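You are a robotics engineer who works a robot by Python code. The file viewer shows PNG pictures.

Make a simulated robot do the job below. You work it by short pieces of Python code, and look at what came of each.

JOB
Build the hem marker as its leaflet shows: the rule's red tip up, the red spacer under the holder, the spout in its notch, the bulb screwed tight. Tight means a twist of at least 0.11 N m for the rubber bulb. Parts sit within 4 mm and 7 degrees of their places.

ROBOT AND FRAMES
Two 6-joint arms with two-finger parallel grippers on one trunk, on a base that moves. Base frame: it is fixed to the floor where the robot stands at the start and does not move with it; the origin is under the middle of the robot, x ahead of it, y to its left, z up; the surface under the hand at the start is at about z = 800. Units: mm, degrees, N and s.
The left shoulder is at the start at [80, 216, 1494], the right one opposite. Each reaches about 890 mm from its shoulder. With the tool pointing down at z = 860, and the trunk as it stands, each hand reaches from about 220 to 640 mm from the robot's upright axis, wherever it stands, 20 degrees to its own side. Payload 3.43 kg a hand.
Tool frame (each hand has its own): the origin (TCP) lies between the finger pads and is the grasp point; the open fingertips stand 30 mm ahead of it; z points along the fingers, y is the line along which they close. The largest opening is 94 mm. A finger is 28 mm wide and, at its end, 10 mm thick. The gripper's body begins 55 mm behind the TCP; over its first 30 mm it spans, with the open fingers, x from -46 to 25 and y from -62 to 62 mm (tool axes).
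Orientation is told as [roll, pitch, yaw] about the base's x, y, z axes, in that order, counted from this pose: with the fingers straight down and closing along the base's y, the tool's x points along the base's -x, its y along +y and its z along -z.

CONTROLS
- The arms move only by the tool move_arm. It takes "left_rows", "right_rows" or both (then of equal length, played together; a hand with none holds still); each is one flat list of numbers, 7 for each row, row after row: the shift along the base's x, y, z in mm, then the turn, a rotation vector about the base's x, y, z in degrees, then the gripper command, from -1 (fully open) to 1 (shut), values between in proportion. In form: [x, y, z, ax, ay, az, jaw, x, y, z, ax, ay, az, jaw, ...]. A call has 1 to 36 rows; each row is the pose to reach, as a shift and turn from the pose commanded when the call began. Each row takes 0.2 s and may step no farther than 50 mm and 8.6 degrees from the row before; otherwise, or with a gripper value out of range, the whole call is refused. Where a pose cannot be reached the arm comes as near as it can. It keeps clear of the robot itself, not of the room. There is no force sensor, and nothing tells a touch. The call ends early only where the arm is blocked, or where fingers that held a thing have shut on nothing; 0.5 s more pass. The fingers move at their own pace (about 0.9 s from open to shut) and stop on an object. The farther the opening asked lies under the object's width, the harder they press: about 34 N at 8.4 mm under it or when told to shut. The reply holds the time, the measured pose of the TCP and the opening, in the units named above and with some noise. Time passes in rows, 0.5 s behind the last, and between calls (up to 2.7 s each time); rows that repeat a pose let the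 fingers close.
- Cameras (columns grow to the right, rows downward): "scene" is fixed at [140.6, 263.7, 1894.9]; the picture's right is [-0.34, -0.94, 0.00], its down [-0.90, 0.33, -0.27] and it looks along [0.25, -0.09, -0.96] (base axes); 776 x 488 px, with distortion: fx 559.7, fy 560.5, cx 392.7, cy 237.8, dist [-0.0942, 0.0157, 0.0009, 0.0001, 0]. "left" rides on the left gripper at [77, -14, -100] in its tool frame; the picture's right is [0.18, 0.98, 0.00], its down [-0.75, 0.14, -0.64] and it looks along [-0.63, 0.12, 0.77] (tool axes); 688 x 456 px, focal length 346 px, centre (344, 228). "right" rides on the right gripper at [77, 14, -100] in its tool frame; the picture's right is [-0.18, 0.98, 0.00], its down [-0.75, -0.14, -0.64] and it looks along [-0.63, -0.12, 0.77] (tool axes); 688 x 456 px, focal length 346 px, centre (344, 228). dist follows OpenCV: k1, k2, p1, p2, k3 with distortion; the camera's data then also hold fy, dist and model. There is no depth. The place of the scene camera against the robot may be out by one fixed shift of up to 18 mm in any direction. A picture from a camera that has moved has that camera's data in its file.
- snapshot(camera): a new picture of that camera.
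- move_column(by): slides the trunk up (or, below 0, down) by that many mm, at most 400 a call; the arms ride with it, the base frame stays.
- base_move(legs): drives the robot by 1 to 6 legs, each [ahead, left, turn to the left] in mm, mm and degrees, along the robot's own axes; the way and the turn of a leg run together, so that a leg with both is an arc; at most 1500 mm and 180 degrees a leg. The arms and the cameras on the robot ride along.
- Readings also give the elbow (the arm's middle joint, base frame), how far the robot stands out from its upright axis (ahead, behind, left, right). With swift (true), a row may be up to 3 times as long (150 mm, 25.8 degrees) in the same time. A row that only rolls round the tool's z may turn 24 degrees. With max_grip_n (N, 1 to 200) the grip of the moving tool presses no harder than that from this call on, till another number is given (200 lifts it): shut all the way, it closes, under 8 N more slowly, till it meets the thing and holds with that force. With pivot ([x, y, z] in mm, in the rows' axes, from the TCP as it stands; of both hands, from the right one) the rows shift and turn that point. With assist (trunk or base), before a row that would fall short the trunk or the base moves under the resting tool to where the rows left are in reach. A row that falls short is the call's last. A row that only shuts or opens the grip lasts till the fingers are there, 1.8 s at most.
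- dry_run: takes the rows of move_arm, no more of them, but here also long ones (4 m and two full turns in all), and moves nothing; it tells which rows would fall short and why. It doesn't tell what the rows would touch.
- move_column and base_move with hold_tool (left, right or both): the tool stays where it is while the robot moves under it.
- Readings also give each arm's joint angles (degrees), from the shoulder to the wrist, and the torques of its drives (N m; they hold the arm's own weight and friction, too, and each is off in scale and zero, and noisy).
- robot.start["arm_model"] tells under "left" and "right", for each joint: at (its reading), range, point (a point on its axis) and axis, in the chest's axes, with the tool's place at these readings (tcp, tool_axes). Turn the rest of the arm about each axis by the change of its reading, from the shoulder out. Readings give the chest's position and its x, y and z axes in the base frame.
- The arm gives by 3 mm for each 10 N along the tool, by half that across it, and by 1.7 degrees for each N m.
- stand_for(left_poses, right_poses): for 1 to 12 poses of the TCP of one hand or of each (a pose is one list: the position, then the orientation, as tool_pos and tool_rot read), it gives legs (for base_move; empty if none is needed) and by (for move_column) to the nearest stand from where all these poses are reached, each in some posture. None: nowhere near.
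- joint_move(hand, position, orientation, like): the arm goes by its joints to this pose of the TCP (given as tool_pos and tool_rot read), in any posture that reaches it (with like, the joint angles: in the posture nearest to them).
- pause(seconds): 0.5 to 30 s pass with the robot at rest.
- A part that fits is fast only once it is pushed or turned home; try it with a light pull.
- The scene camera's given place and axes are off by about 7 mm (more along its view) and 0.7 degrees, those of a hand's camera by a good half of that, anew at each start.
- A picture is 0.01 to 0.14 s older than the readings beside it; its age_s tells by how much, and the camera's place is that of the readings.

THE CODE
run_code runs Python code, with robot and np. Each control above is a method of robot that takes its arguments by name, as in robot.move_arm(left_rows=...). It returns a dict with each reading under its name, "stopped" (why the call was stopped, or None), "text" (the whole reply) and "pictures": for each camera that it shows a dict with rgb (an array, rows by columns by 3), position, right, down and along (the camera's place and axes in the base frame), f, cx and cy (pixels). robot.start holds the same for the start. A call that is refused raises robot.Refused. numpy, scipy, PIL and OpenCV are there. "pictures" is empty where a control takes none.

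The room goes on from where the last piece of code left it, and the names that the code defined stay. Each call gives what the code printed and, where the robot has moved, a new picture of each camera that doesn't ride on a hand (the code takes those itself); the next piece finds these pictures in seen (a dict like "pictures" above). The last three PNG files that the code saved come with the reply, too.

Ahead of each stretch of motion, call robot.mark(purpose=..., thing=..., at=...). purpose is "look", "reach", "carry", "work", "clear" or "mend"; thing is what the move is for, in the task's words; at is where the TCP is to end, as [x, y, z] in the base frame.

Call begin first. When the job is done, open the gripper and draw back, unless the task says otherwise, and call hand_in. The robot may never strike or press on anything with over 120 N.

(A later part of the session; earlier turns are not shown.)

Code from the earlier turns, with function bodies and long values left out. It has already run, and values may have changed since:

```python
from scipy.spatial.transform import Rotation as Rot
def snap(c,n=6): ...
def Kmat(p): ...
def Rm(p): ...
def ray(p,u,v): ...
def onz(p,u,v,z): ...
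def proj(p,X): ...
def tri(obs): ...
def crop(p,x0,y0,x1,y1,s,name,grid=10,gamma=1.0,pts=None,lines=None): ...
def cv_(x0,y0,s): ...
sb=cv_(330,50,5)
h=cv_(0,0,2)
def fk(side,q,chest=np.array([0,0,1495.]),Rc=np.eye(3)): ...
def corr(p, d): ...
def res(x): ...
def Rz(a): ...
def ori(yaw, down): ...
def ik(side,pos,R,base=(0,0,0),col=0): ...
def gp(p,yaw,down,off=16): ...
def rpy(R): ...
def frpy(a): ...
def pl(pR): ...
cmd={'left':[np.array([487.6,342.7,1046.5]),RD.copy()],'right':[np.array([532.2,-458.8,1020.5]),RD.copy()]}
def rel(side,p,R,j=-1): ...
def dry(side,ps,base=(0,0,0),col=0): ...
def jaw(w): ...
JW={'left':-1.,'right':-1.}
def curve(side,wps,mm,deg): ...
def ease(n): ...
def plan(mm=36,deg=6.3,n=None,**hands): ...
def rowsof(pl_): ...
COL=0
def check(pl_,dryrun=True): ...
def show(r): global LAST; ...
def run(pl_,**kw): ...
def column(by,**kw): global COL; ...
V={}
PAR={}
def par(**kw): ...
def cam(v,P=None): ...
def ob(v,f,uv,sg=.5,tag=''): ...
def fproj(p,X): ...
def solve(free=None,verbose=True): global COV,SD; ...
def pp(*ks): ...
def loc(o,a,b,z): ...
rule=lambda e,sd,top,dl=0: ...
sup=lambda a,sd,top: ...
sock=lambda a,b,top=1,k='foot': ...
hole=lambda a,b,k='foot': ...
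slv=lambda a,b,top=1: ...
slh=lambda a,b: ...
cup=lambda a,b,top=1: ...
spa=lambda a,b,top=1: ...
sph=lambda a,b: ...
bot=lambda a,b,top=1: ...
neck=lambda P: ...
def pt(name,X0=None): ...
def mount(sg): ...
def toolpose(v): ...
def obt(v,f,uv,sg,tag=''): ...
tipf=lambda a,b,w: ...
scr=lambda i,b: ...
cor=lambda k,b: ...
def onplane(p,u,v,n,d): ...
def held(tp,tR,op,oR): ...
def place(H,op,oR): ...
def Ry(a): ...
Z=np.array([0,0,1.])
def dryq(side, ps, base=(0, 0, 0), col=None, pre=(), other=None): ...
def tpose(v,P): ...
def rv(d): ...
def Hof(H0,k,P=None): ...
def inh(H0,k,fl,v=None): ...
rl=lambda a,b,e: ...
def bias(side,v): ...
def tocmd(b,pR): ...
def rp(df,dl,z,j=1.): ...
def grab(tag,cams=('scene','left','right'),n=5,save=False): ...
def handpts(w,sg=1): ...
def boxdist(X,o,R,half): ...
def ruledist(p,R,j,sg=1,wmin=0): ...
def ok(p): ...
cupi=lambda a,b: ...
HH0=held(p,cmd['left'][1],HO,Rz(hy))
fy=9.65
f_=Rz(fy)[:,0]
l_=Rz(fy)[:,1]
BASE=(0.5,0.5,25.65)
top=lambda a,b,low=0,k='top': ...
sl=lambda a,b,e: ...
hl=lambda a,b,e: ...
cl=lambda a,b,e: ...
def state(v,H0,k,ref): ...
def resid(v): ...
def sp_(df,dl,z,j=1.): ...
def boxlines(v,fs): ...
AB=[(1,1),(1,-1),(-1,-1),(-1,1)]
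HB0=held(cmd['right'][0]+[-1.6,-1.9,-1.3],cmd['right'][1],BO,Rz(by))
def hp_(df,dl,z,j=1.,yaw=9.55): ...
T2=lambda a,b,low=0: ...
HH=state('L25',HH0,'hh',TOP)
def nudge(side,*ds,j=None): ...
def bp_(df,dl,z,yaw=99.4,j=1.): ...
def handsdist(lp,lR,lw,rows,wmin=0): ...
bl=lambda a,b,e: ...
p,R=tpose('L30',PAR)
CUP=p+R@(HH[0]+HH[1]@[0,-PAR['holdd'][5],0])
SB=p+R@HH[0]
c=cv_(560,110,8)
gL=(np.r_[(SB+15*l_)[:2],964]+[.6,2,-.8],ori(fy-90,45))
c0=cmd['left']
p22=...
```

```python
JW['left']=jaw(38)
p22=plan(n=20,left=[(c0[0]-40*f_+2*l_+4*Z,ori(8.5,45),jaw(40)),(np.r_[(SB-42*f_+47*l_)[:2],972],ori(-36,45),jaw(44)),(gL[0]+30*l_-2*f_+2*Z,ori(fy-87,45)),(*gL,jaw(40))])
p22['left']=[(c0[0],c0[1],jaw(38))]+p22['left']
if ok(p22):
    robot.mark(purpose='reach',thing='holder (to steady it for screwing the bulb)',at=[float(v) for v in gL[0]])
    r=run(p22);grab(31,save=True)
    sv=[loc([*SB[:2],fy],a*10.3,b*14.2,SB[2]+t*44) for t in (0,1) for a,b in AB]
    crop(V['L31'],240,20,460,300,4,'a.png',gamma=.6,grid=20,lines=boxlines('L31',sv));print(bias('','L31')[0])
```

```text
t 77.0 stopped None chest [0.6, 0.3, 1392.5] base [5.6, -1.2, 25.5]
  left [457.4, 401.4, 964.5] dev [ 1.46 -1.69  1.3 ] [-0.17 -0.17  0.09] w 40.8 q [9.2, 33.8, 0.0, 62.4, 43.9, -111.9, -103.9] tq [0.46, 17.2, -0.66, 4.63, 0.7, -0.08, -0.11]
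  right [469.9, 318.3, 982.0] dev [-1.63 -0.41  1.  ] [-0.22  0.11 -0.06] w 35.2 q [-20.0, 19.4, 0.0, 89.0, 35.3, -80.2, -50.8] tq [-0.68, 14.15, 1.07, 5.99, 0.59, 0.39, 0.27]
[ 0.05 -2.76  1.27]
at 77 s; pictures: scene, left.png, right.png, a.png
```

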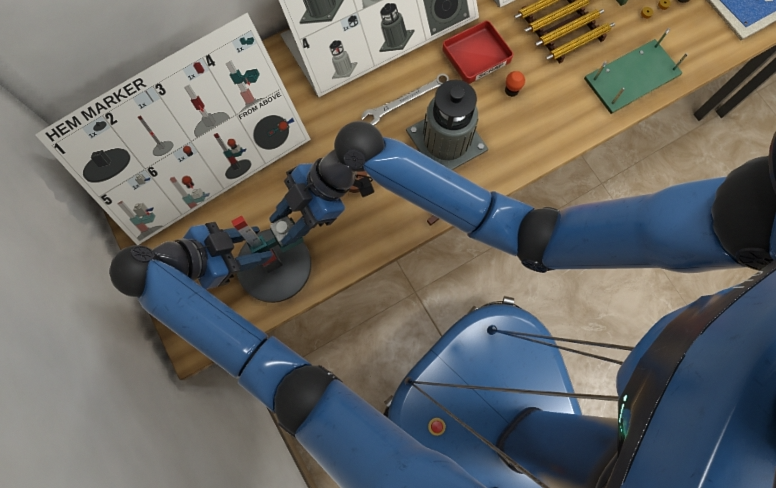

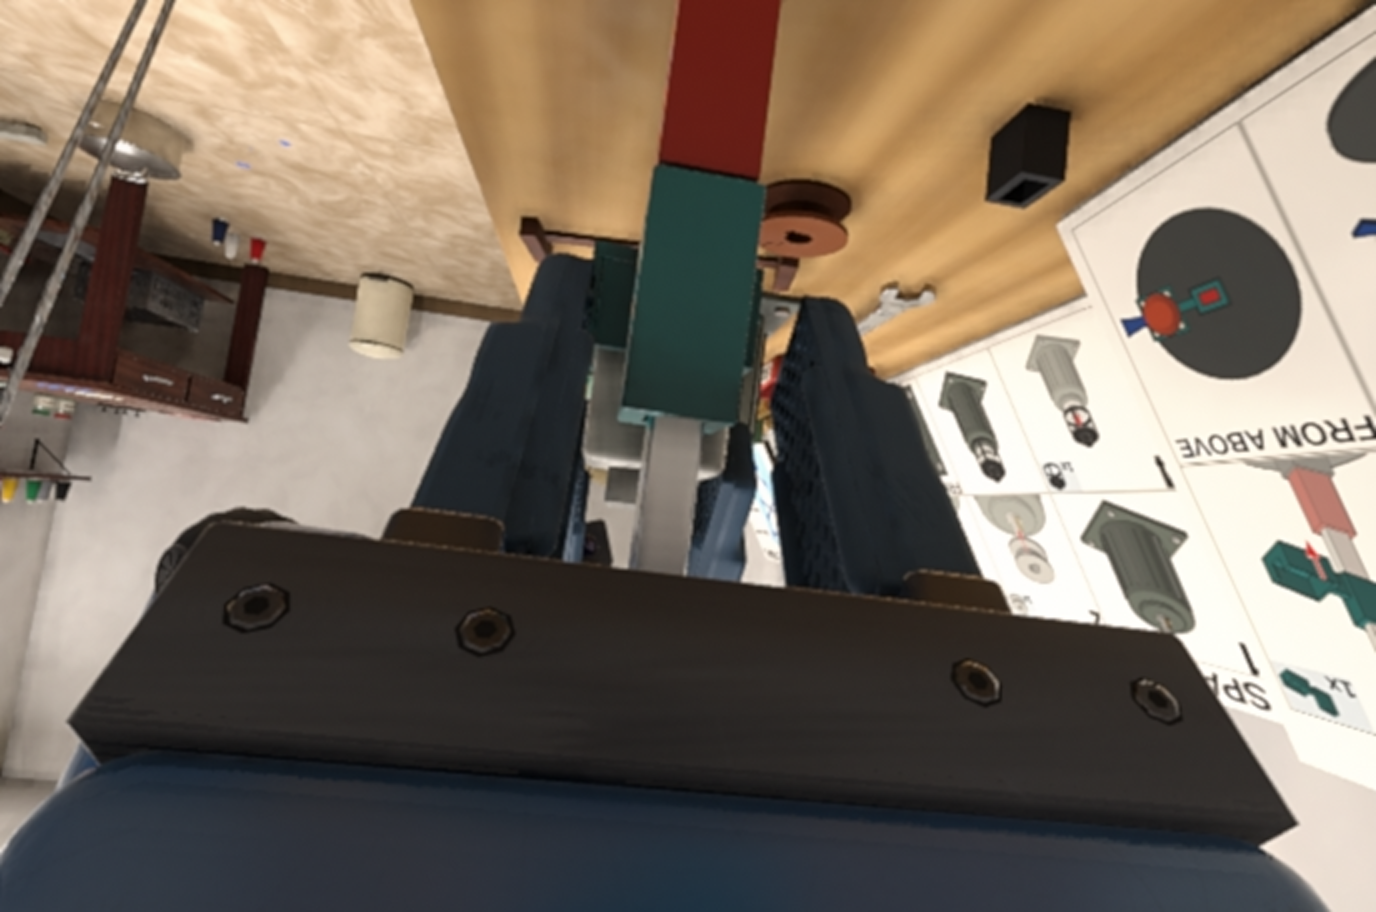

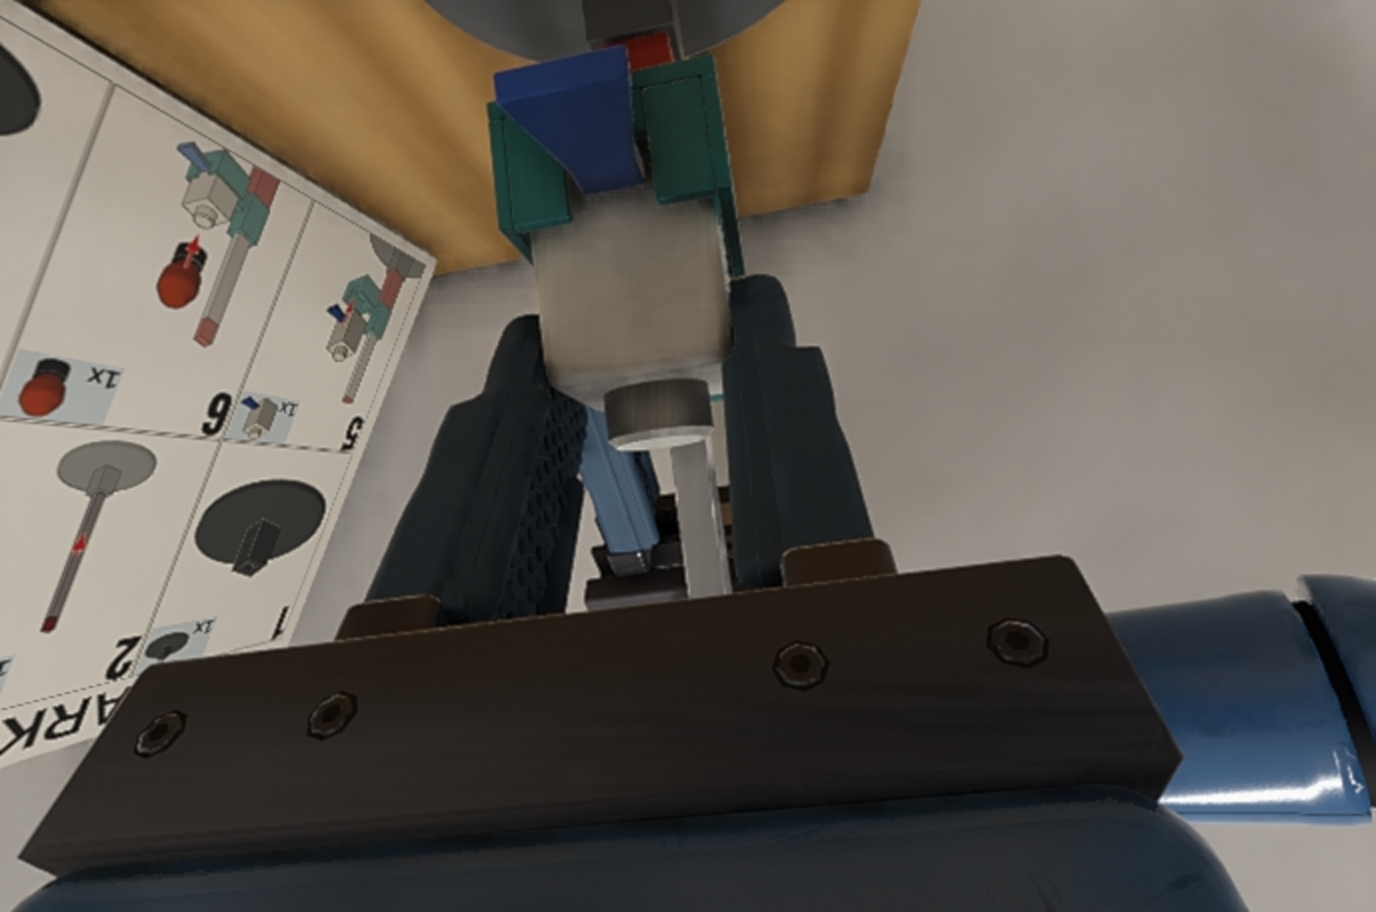

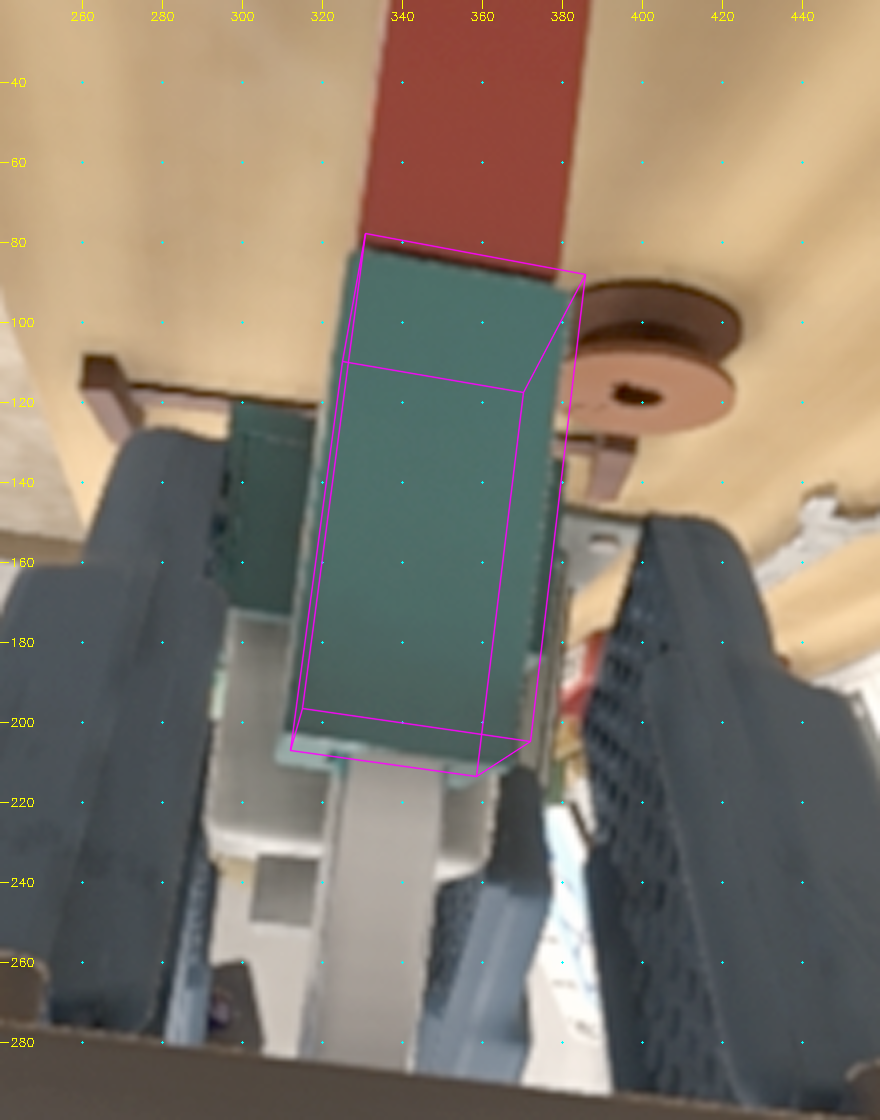

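```python
par(hw=(np.zeros(6),[2,3,1,2.5,1,1]))
def hw(fl,k='hw'): return lambda P:SB+Rz(fy)@(P[k][:3]+rv(P[k][3:])@fl(P))
c=cv_(240,20,4)
for f,q in [(hl(-1,1,0),(349,251)),(hl(1,1,0),(571,291)),(hl(-1,1,1),(283,731)),(hl(1,1,1),(521,765)),(hl(-1,-1,1),(276,762)),(cl(-1,1,0),(231,401))]: ob('L31',hw(f),c(*q),.5,str(q))
for f,q in [(cl(1,-1,0),(487,102)),(cl(-1,-1,0),(712,54)),(cl(1,-1,1),(500,232))]: ob('R31',hw(f),h(*q),.7,str(q))
ob('L31',pt('leafR'),h(1057,224),.7);ob('R31',pt('leafL'),h(438,262),.7)
solve(['nL31','nR31','hw'],False);pp('hw');resid('L31');resid('R31')
p,R=tpose('L31',PAR)
for e in (0,.7,1): print(R.T@(hw(hl(0,0,e))(PAR)-p))
print(hw(cl(0,0,0))(PAR),p)
```

```text
hw [-0.93  0.05  0.89  2.61  0.09 -0.01] +- [0.34 0.5  0.36 0.27 0.21 0.26]
L31 [[-0.0, -0.1], [0.1, 0.1], [0.5, 0.3], [-2.3, -0.2], [0.4, -1.1], [0.3, 0.3], [-0.4, 0.1]]
R31 [[0.1, 1.0], [0.7, 0.1], [-0.3, -0.5], [-0.1, -0.8]]
[22.77 -1.83 41.88]
[-0.07 -1.74 21.16]
[-9.86 -1.71 12.27]
[465.9  333.37 915.78] [456.35 399.95 963.89]
at 77 s; pictures: none, as the robot has not moved
```

```python
c0=cmd['left'];q=c0[0]-1.3*f_
r=run({'left':[(q,c0[1],jaw(36)),(q,c0[1],1.)]})
BU=np.array([652.5,-222.8,839.5]);uy=-5;uf=Rz(uy)[:,0]
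gU=gp(BU,uy,45,17);preU=(gU[0]-38*uf+26*Z,gU[1])
c1=[cmd['right'][0].copy(),cmd['right'][1].copy()];c0=[cmd['left'][0].copy(),cmd['left'][1].copy()]
JW['right']=jaw(50)
p23=plan(n=24,right=[(c1[0]-42*l_+10*Z,ori(96,45),jaw(54)),([487,20,1010],ori(48,45),jaw(60)),([535,-175,940],ori(12,45)),(*preU,jaw(66))])
p23['right']=[(c1[0],c1[1],jaw(50))]+p23['right']
Q=rv(-2.1*f_);pv=SB-13*l_;endl=(pv+Q@(c0[0]-pv),Q@c0[1])
tl=plan(n=3,left=[endl])['left'];p23['left']=[(*c0,1.)]*3+tl+[tl[-1]]*(len(p23['right'])-6)
check(p23)
def lampdist(rows,w=66):
    o=[]
    for p,R,j in rows:
        X=p+handpts(w,-1)@R.T;o.append(int(np.hypot(np.maximum(np.linalg.norm(X[:,:2]-[591,-41],axis=1)-54,0),np.maximum(X[:,2]-1010,0)).min()))
    return o
d=lampdist(p23['right']);print(d,(PAR['plate']+PAR['pl3'])/2)
if 19<r['left_gripper_width']<22.5 and ok(p23) and min(d)>12:
    robot.mark(purpose='reach',thing='rubber bulb',at=[float(v) for v in gU[0]])
    r=run(p23);grab(32,save=True)
```

```text
t 77.8 stopped None chest [0.4, 0.2, 1392.5] base [5.6, -1.2, 25.5]
  left [455.9, 402.7, 963.8] dev [ 1.24 -0.17  0.6 ] [-0.19 -0.1   0.02] w 21.2 q [9.3, 33.7, 0.0, 62.5, 43.8, -112.1, -104.0] tq [0.0, 18.54, -0.36, 3.87, 0.69, 0.05, -0.05]
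  right [469.9, 318.2, 982.1] dev [-1.63 -0.51  1.1 ] [-0.21  0.04 -0.13] w 35.2 q [-20.0, 19.4, 0.0, 89.0, 35.3, -80.2, -50.8] tq [-0.97, 14.31, 0.57, 6.83, 0.68, 0.3, 0.28]
right 25 rows step 32.5 5.9 D 327.0 541.0 j1 -20.0 37.0 bend [80 80 82 83 84 85 84 84 83 82 81 80 79 78 77 75 73 70 68 64 61 57 54 51 51]
left 25 rows step 0.8 0.9 D 621.0 626.0 j1 9.0 10.0 bend [112 112 112 112 112 112 112 112 112 112 112 112 112 112 112 112 112 112 112 112 112 112 112 112 112]
right hand would fall short: row 17, 18, 19, 20, 21, 22, 23, 24, 25 (row 17: the arm would meet the robot's body; short by 19.0 mm and 3.0 degrees; another posture of the arm reaches the last pose; with assist the robot looks for a place from which the rows are in reach)
[147, 141, 126, 105, 89, 81, 83, 83, 75, 61, 49, 34, 16, 0, 0, 6, 20, 19, 24, 34, 46, 56, 66, 70, 71] [589.84 -40.32 807.53]
at 78 s; pictures: scene
```

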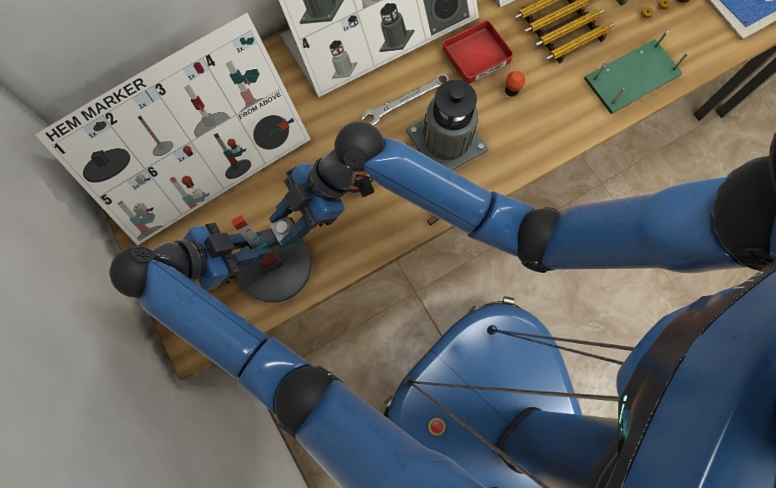

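```python
for q,qr in [((513,56),(1099,412))]: print(tri([(cam('S0'),*q),(cam('R0'),*h(*qr))]))
print([onz(cam('S0'),*q,828) for q in [(468,77.5),(512,55),(487,22)]],[onz(cam('S0'),457,91.6,z) for z in (990,1000,1010)])
ta,tb=onz(cam('S0'),468,77.5,828),onz(cam('S0'),512,55,828);tn=np.array([-(tb-ta)[1],(tb-ta)[0],0]);tn/=np.linalg.norm(tn);tyaw=np.degrees(np.arctan2(tn[1],tn[0]));tc=(ta+tb)/2+48*tn;tc[2]=815
def traydist(p,R,w): return boxdist(p+handpts(w,-1)@R.T,tc,Rz(tyaw),[49,np.linalg.norm(tb-ta)/2+4,15])
for uy in (10,25,40,50): print(uy,traydist(*gp(BU,uy,45,17),56))
uy=30;uf=Rz(uy)[:,0];gU=gp(BU,uy,45,17);preU=(gU[0]-30*uf+32*Z,gU[1])
p23n=plan(n=24,right=[(c1[0]-42*l_+12*Z,ori(97,45),jaw(54)),([535,70,1075],ori(68,45),jaw(58)),([570,-120,1060],ori(48,45)),([598,-225,965],ori(35,45)),(*preU,jaw(62))])
p23['right']=[(c1[0],c1[1],jaw(50))]+p23n['right']
check(p23);d=lampdist(p23['right'],62);print(d)
```

```text
(array([ 724.22, -256.29,  812.7 ]), [1.8185867376575737, 1.818586737657421])
[array([ 701.31, -133.93,  828.  ]), array([ 721.06, -248.86,  828.  ]), array([ 819.83, -231.49,  828.  ])] [array([596.14, -43.48, 990.  ]), array([ 591.13,  -40.12, 1000.  ]), array([ 586.12,  -36.76, 1010.  ])]
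10 44.09873293030061
25 35.129923976100585
40 28.18596650788455
50 24.901005611011612
right 25 rows step 35.8 4.7 D 357.0 541.0 j1 -20.0 52.0 bend [ 80  80  82  85  87  90  92  94  96  98  98  99 100 100 101 101 100  98  95  91  86  81  76  73  71]
left 25 rows step 0.8 0.9 D 621.0 626.0 j1 9.0 10.0 bend [112 112 112 112 112 112 112 112 112 112 112 112 112 112 112 112 112 112 112 112 112 112 112 112 112]
every row is in reach
[147, 140, 124, 100, 79, 68, 65, 60, 60, 65, 54, 33, 31, 28, 25, 21, 20, 25, 39, 61, 77, 88, 96, 99, 100]
at 78 s; pictures: scene
```

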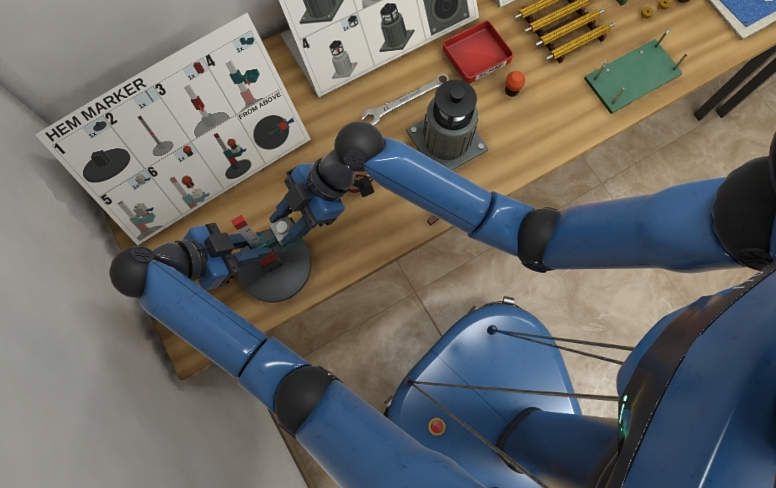

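```python
robot.mark(purpose='reach',thing='rubber bulb',at=[float(v) for v in gU[0]])
r=run(p23);grab(32,save=True)
```

```text
t 84.3 stopped None chest [0.3, 0.5, 1391.6] base [5.6, -1.2, 25.5]
  left [456.1, 403.3, 962.2] dev [ 1.72 -1.2   0.13] [ 0.31 -0.02  0.02] w 21.2 q [9.8, 34.1, 0.0, 61.0, 45.1, -112.1, -104.6] tq [0.22, 18.86, -0.48, 4.57, 1.21, -0.35, -0.06]
  right [613.8, -244.7, 885.0] dev [-2.31 -0.89  1.48] [-0.23 -0.02  0.19] w 61.5 q [51.7, 0.4, 0.0, 96.4, 37.9, -72.1, -60.2] tq [-0.4, 9.3, 1.1, 7.19, 0.65, 0.34, 0.28]
at 84 s; pictures: scene, scene.png, left.png, right.png
```

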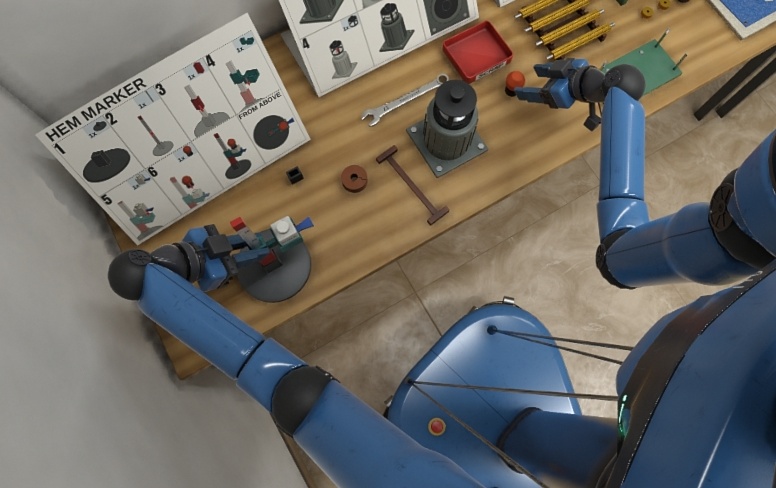

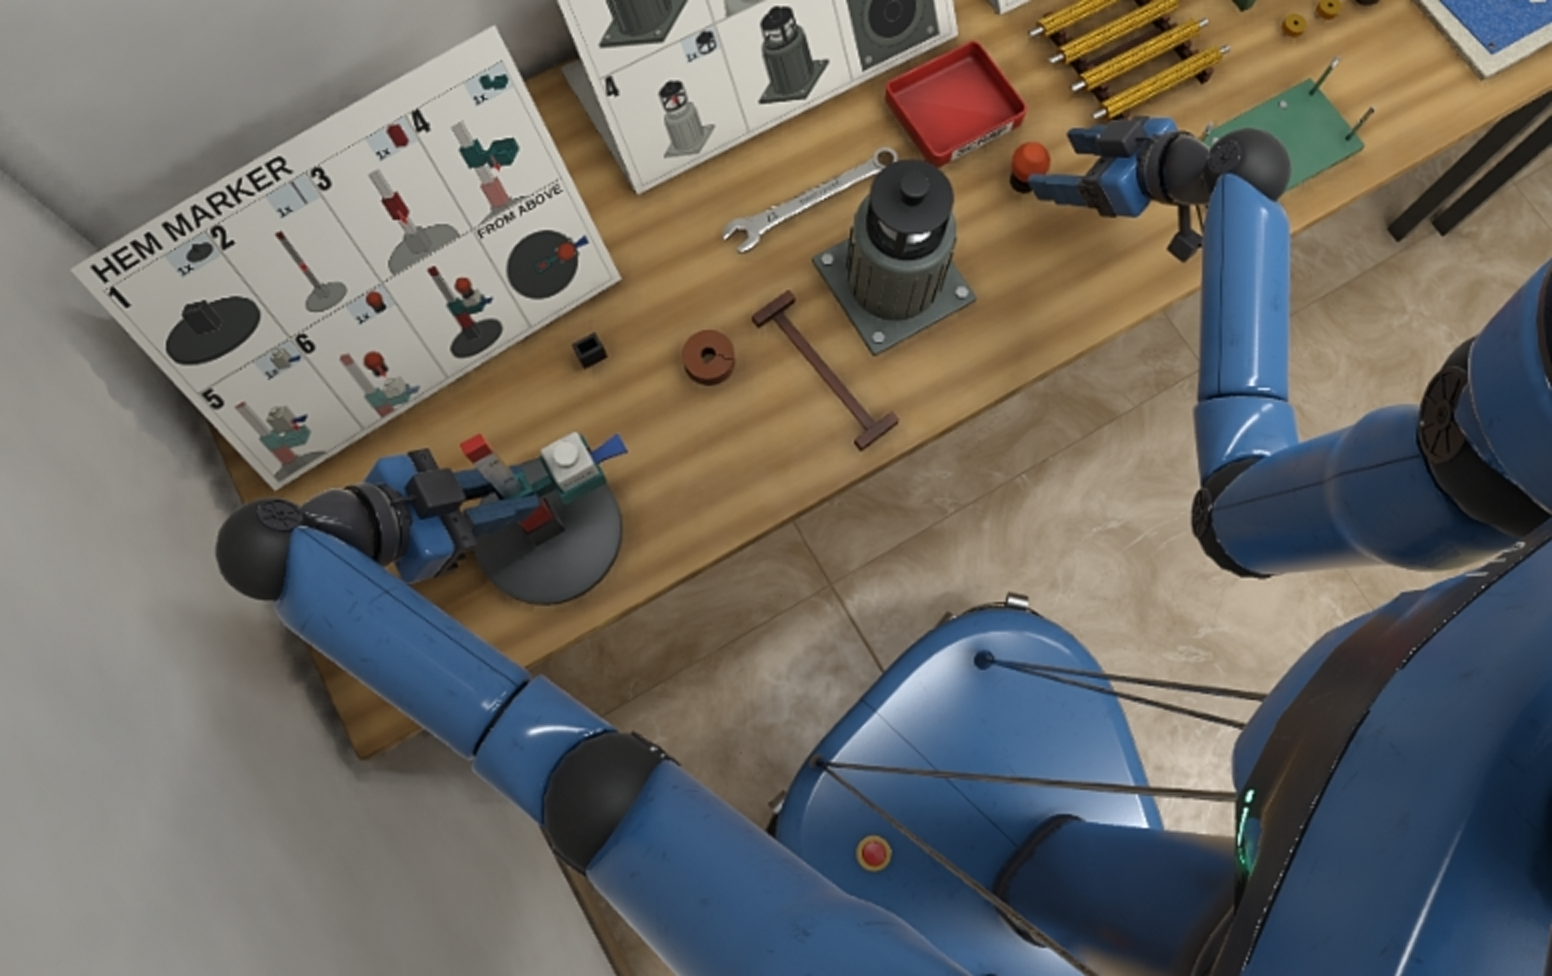

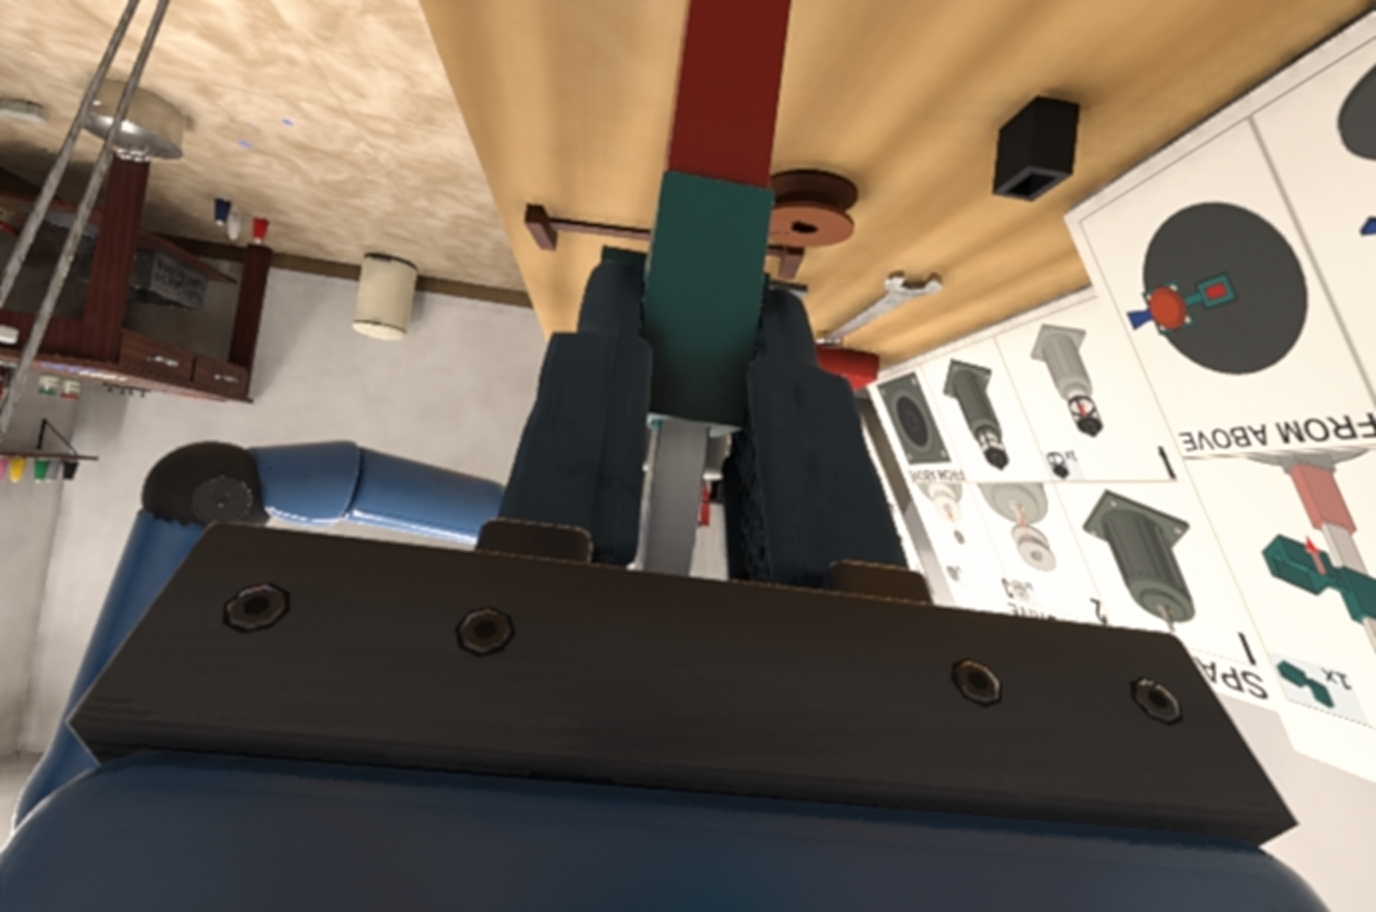

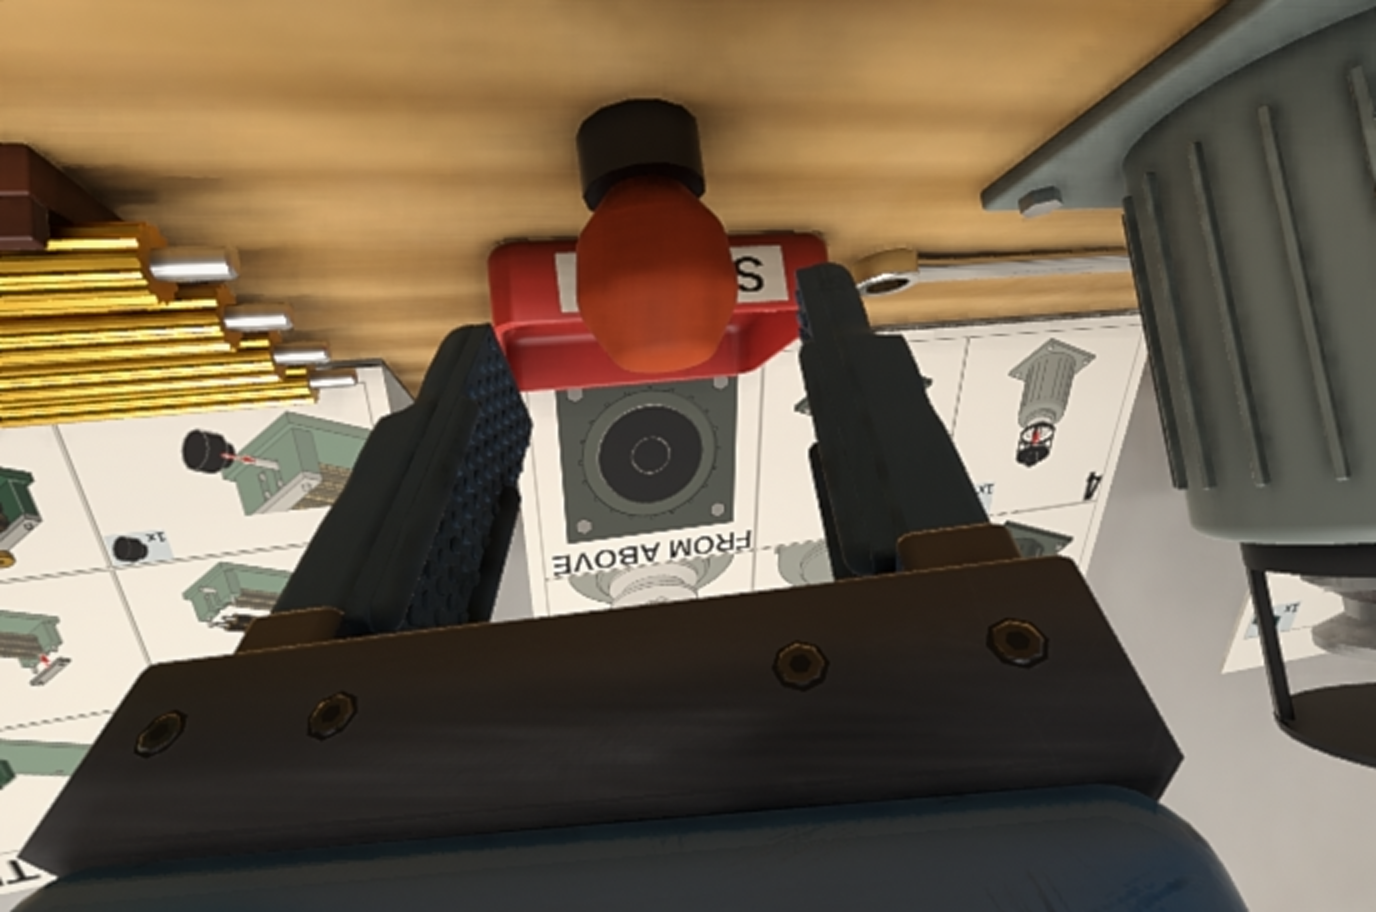

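```python
def circ(v,c,r,R=np.eye(3)):
    a=np.linspace(0,2*np.pi,37);U=fproj(cam(v),np.array(c)+np.c_[r*np.cos(a),r*np.sin(a),0*a]@R.T);return [(U[i],U[i+1]) for i in range(0,36,2)]
b0=np.array([652.5,-222.8,800.8])
crop(V['R32'],275,40,385,195,7,'a.png',gamma=.55,lines=circ('R32',b0,15.5)+circ('R32',b0+14*Z,15.5)+circ('R32',b0+39*Z,19.5)+circ('R32',b0+56*Z,12))
crop(V['S32'],260,205,320,260,16,'b.png',grid=5,lines=circ('S32',np.r_[CUP[:2],979],10))
```

```text
at 84 s; pictures: a.png, b.png
```

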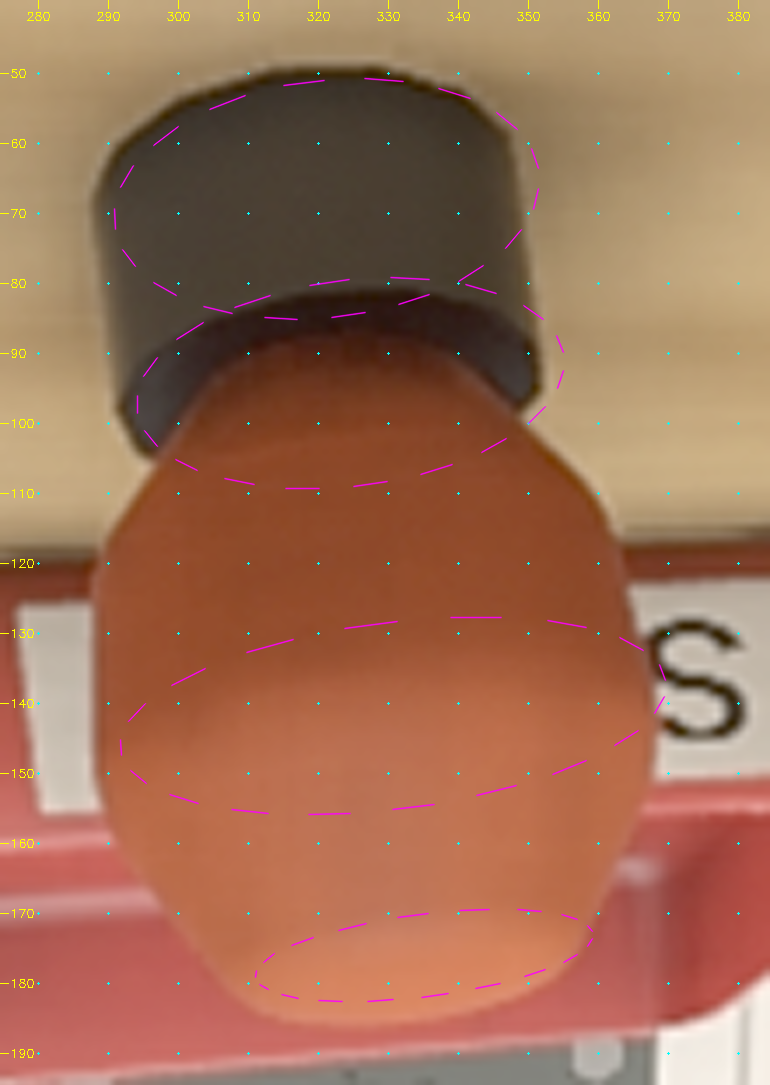

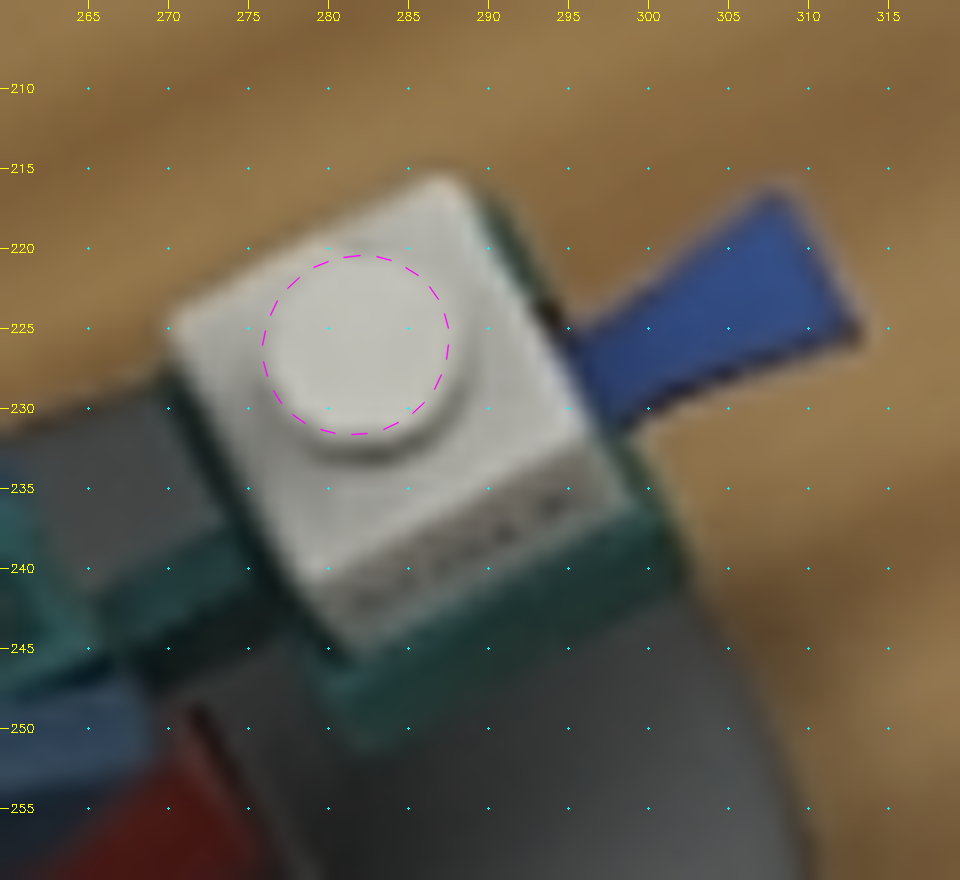

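```python
b0=b0-1.45*Rz(uy)[:,1]-.5*uf;bR=bias('','R32');print(bR[0])
bR=(np.array([-2.2,-1.0,.7]),np.eye(3))
gU=tocmd(bR,gp(b0+40.5*Z,uy,45,16))
p24=plan(n=5,right=[(*gU,jaw(54))]);p24['right'].append((*gU,1.))
robot.mark(purpose='reach',thing='rubber bulb',at=[float(v) for v in gU[0]])
r=run(p24,max_grip_n=12);grab(33);print(bias('','R33')[0])
crop(V['R33'],240,50,410,270,5,'a.png',gamma=.55,lines=circ('R33',b0,15.5)+circ('R33',b0+14.7*Z,15.5)+circ('R33',b0+41.5*Z,19.8)+circ('R33',b0+57.5*Z,12))
NK=np.array([466.6,333.1,979.])
for y in (140,150,155,160,165): print(y,[np.array(ik('right',*gp(NK+dz*Z,y,45,16),BASE,COL)).round() for dz in (45,30)])
for y in (10,20,30): print(y,np.array(ik('right',*gp(NK+32*Z,y,45,16),BASE,COL)).round())
sw=[(*gp(NK+32*Z,y,45,16),jaw(50)) for y in (0,10,20,30,40,60,140,150,160)]
print([int(ruledist(*w,-1)) for w in sw],handsdist(cmd['left'][0]+[1,-1.5,0],cmd['left'][1],21,sw))
```

```text
[-1.8  -1.82 -0.98]
t 87.5 stopped None chest [0.1, 0.5, 1391.6] base [5.6, -1.2, 25.5]
  left [456.1, 403.3, 962.2] dev [ 1.72 -1.2   0.13] [ 0.32 -0.08 -0.  ] w 21.2 q [9.8, 34.1, 0.0, 61.0, 45.1, -112.0, -104.6] tq [0.21, 18.5, -0.26, 4.3, 1.19, -0.4, -0.08]
  right [645.5, -229.8, 850.7] dev [ 0.31 -0.84 -1.21] [-0.   0.   0.3] w 39.8 q [47.8, 4.2, 0.0, 85.7, 38.5, -64.3, -61.4] tq [-0.68, 9.73, 1.09, 7.14, 0.55, 0.38, 0.26]
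[-0.94 -0.53 -2.52]
140 [array([613., -17.,  39.,  65., 105.]), array([619., -17.,  39.,  63., 103.])]
150 [array([638., -18.,  45.,  55., 108.]), array([643., -18.,  45.,  52., 107.])]
155 [array([650., -18.,  48.,  49., 110.]), array([656., -18.,  48.,  46., 108.])]
160 [array([662., -19.,  52.,  42., 110.]), array([667., -19.,  52.,  38., 108.])]
165 [array([674., -19.,  56.,  32., 110.]), array([679., -19.,  58.,  27., 107.])]
10 [538. -47.  24.  89.  89.]
20 [517. -45.  21.  94.  84.]
30 [500. -43.  18.  99.  79.]
[2, 4, 4, 6, 5, 12, 12, 6, 5] [32, 32, 31, 32, 34, 40, 40, 36, 34]
at 88 s; pictures: scene, a.png
```

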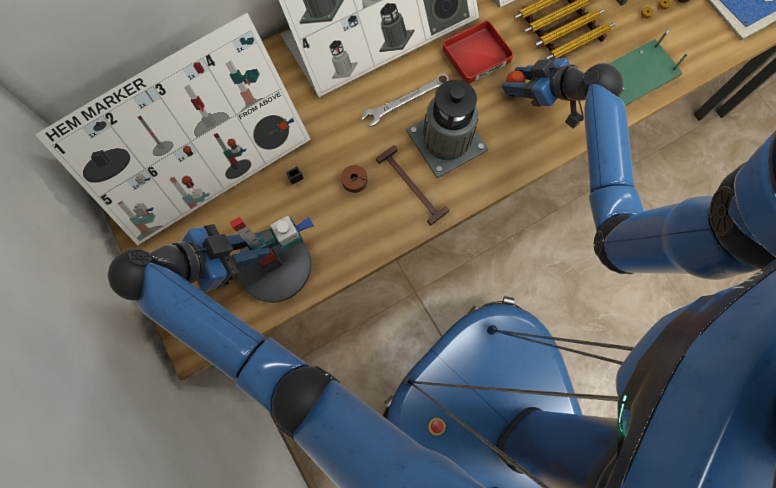

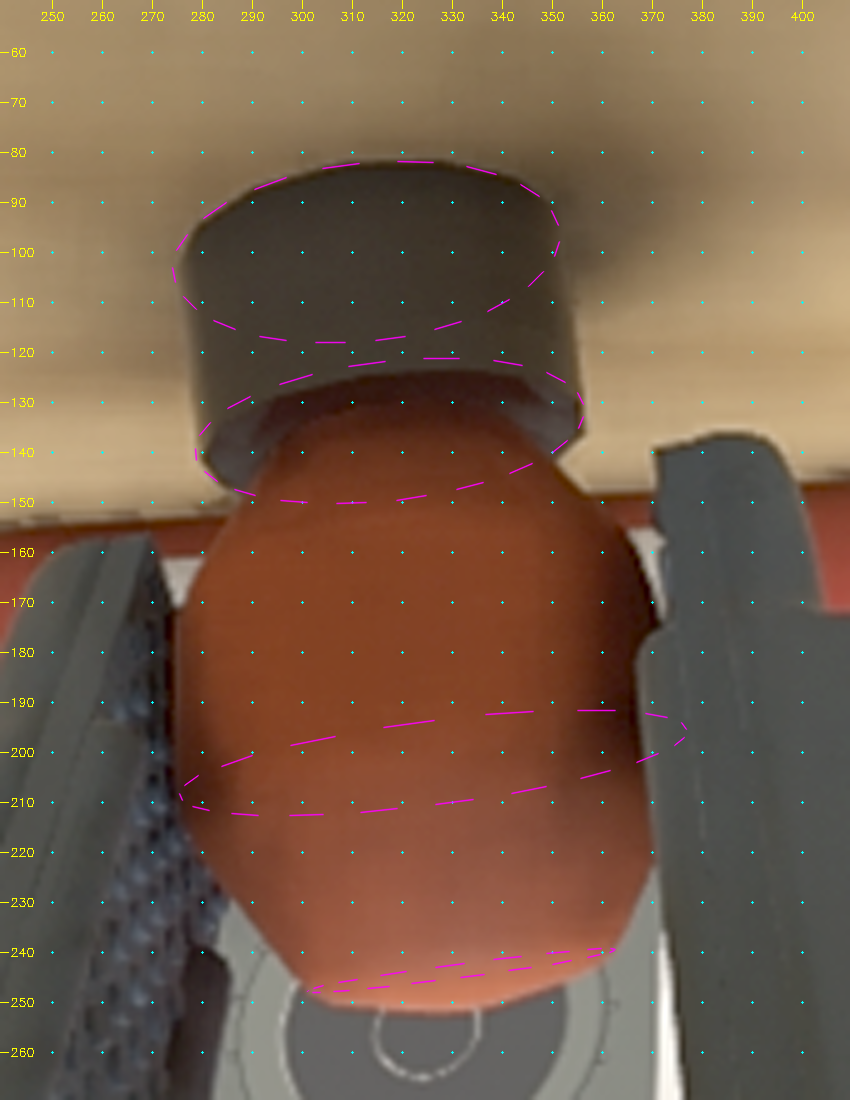

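```python
HU0=held(cmd['right'][0]+[-.7,-.8,-2.0],cmd['right'][1],b0,Rz(uy));HU0[0][1]=0;print(HU0[0],HU0[0]+HU0[1]@[0,0,41.5])
bR=(np.array([-1.8,-1.2,-1.0]),np.eye(3))
def up_(z,yaw,df=0,dl=0,j=1.): return (*tocmd(bR,place(HU0,NK+df*f_+dl*l_+z*Z,Rz(yaw))),j)
c1=cmd['right']
p25=plan(n=27,right=[(c1[0]+[-3,0,45],ori(32,45)),([605,-185,1030],ori(50,45)),([565,-30,1090],ori(72,45)),([520,190,1075],ori(112,45)),up_(14,146,12,-14),up_(6,155)])
p25['right'].append(p25['right'][-1]);check(p25);d=lampdist(p25['right'],40);print(d)
bb=np.array([p+R@HU0[0] for p,R,j in p25['right']]);d3=np.hypot(np.maximum(np.linalg.norm(bb[:,:2]-[591,-41],axis=1)-74,0),np.maximum(bb[:,2]-1002,0));print(d3.min(),[int(ruledist(*w,-1,40)) for w in p25['right'][-8:]])
if ok(p25) and min(d)>12 and d3.min()>15:
    robot.mark(purpose='carry',thing='rubber bulb',at=[float(v) for v in up_(-6,155)[0]])
    r=run(p25);grab(34,save=True)
    crop(V['R34'],240,0,410,170,7,'a.png',gamma=.7,lines=circ('R34',NK,10)+circ('R34',NK-10.5*Z,10))
```

```text
[27.72  0.   41.74] [-1.63  0.   12.39]
right 28 rows step 38.2 6.4 D 388.0 652.0 j1 -18.0 49.0 bend [ 65  69  75  82  89  96 101 105 107 109 110 110 110 110 110 110 109 109 109 109 109 109 109 109 109 109 109 109]
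every row is in reach
[101, 101, 100, 92, 78, 61, 46, 35, 28, 37, 46, 48, 48, 60, 56, 53, 50, 55, 69, 85, 104, 127, 154, 179, 199, 211, 216, 216]
16.16739543575446 [95, 70, 48, 30, 16, 9, 8, 8]
t 93.5 stopped None chest [0.3, 0.5, 1391.6] base [5.6, -1.2, 25.5]
  left [456.2, 403.3, 962.1] dev [ 1.82 -1.2   0.03] [ 0.31 -0.02  0.02] w 21.2 q [9.8, 34.1, 0.0, 61.0, 45.1, -112.1, -104.6] tq [0.26, 18.02, -0.7, 4.85, 1.06, -0.33, 0.0]
  right [477.5, 330.5, 1034.4] dev [ 0.11  0.39 -0.71] [ 0.04  0.09 -0.  ] w 39.8 q [-18.4, 48.4, 0.0, 48.4, 44.6, -109.7, -100.2] tq [-0.57, 21.02, 1.48, 6.1, 0.72, -0.21, 0.22]
at 93 s; pictures: scene, left.png, right.png, a.png
```

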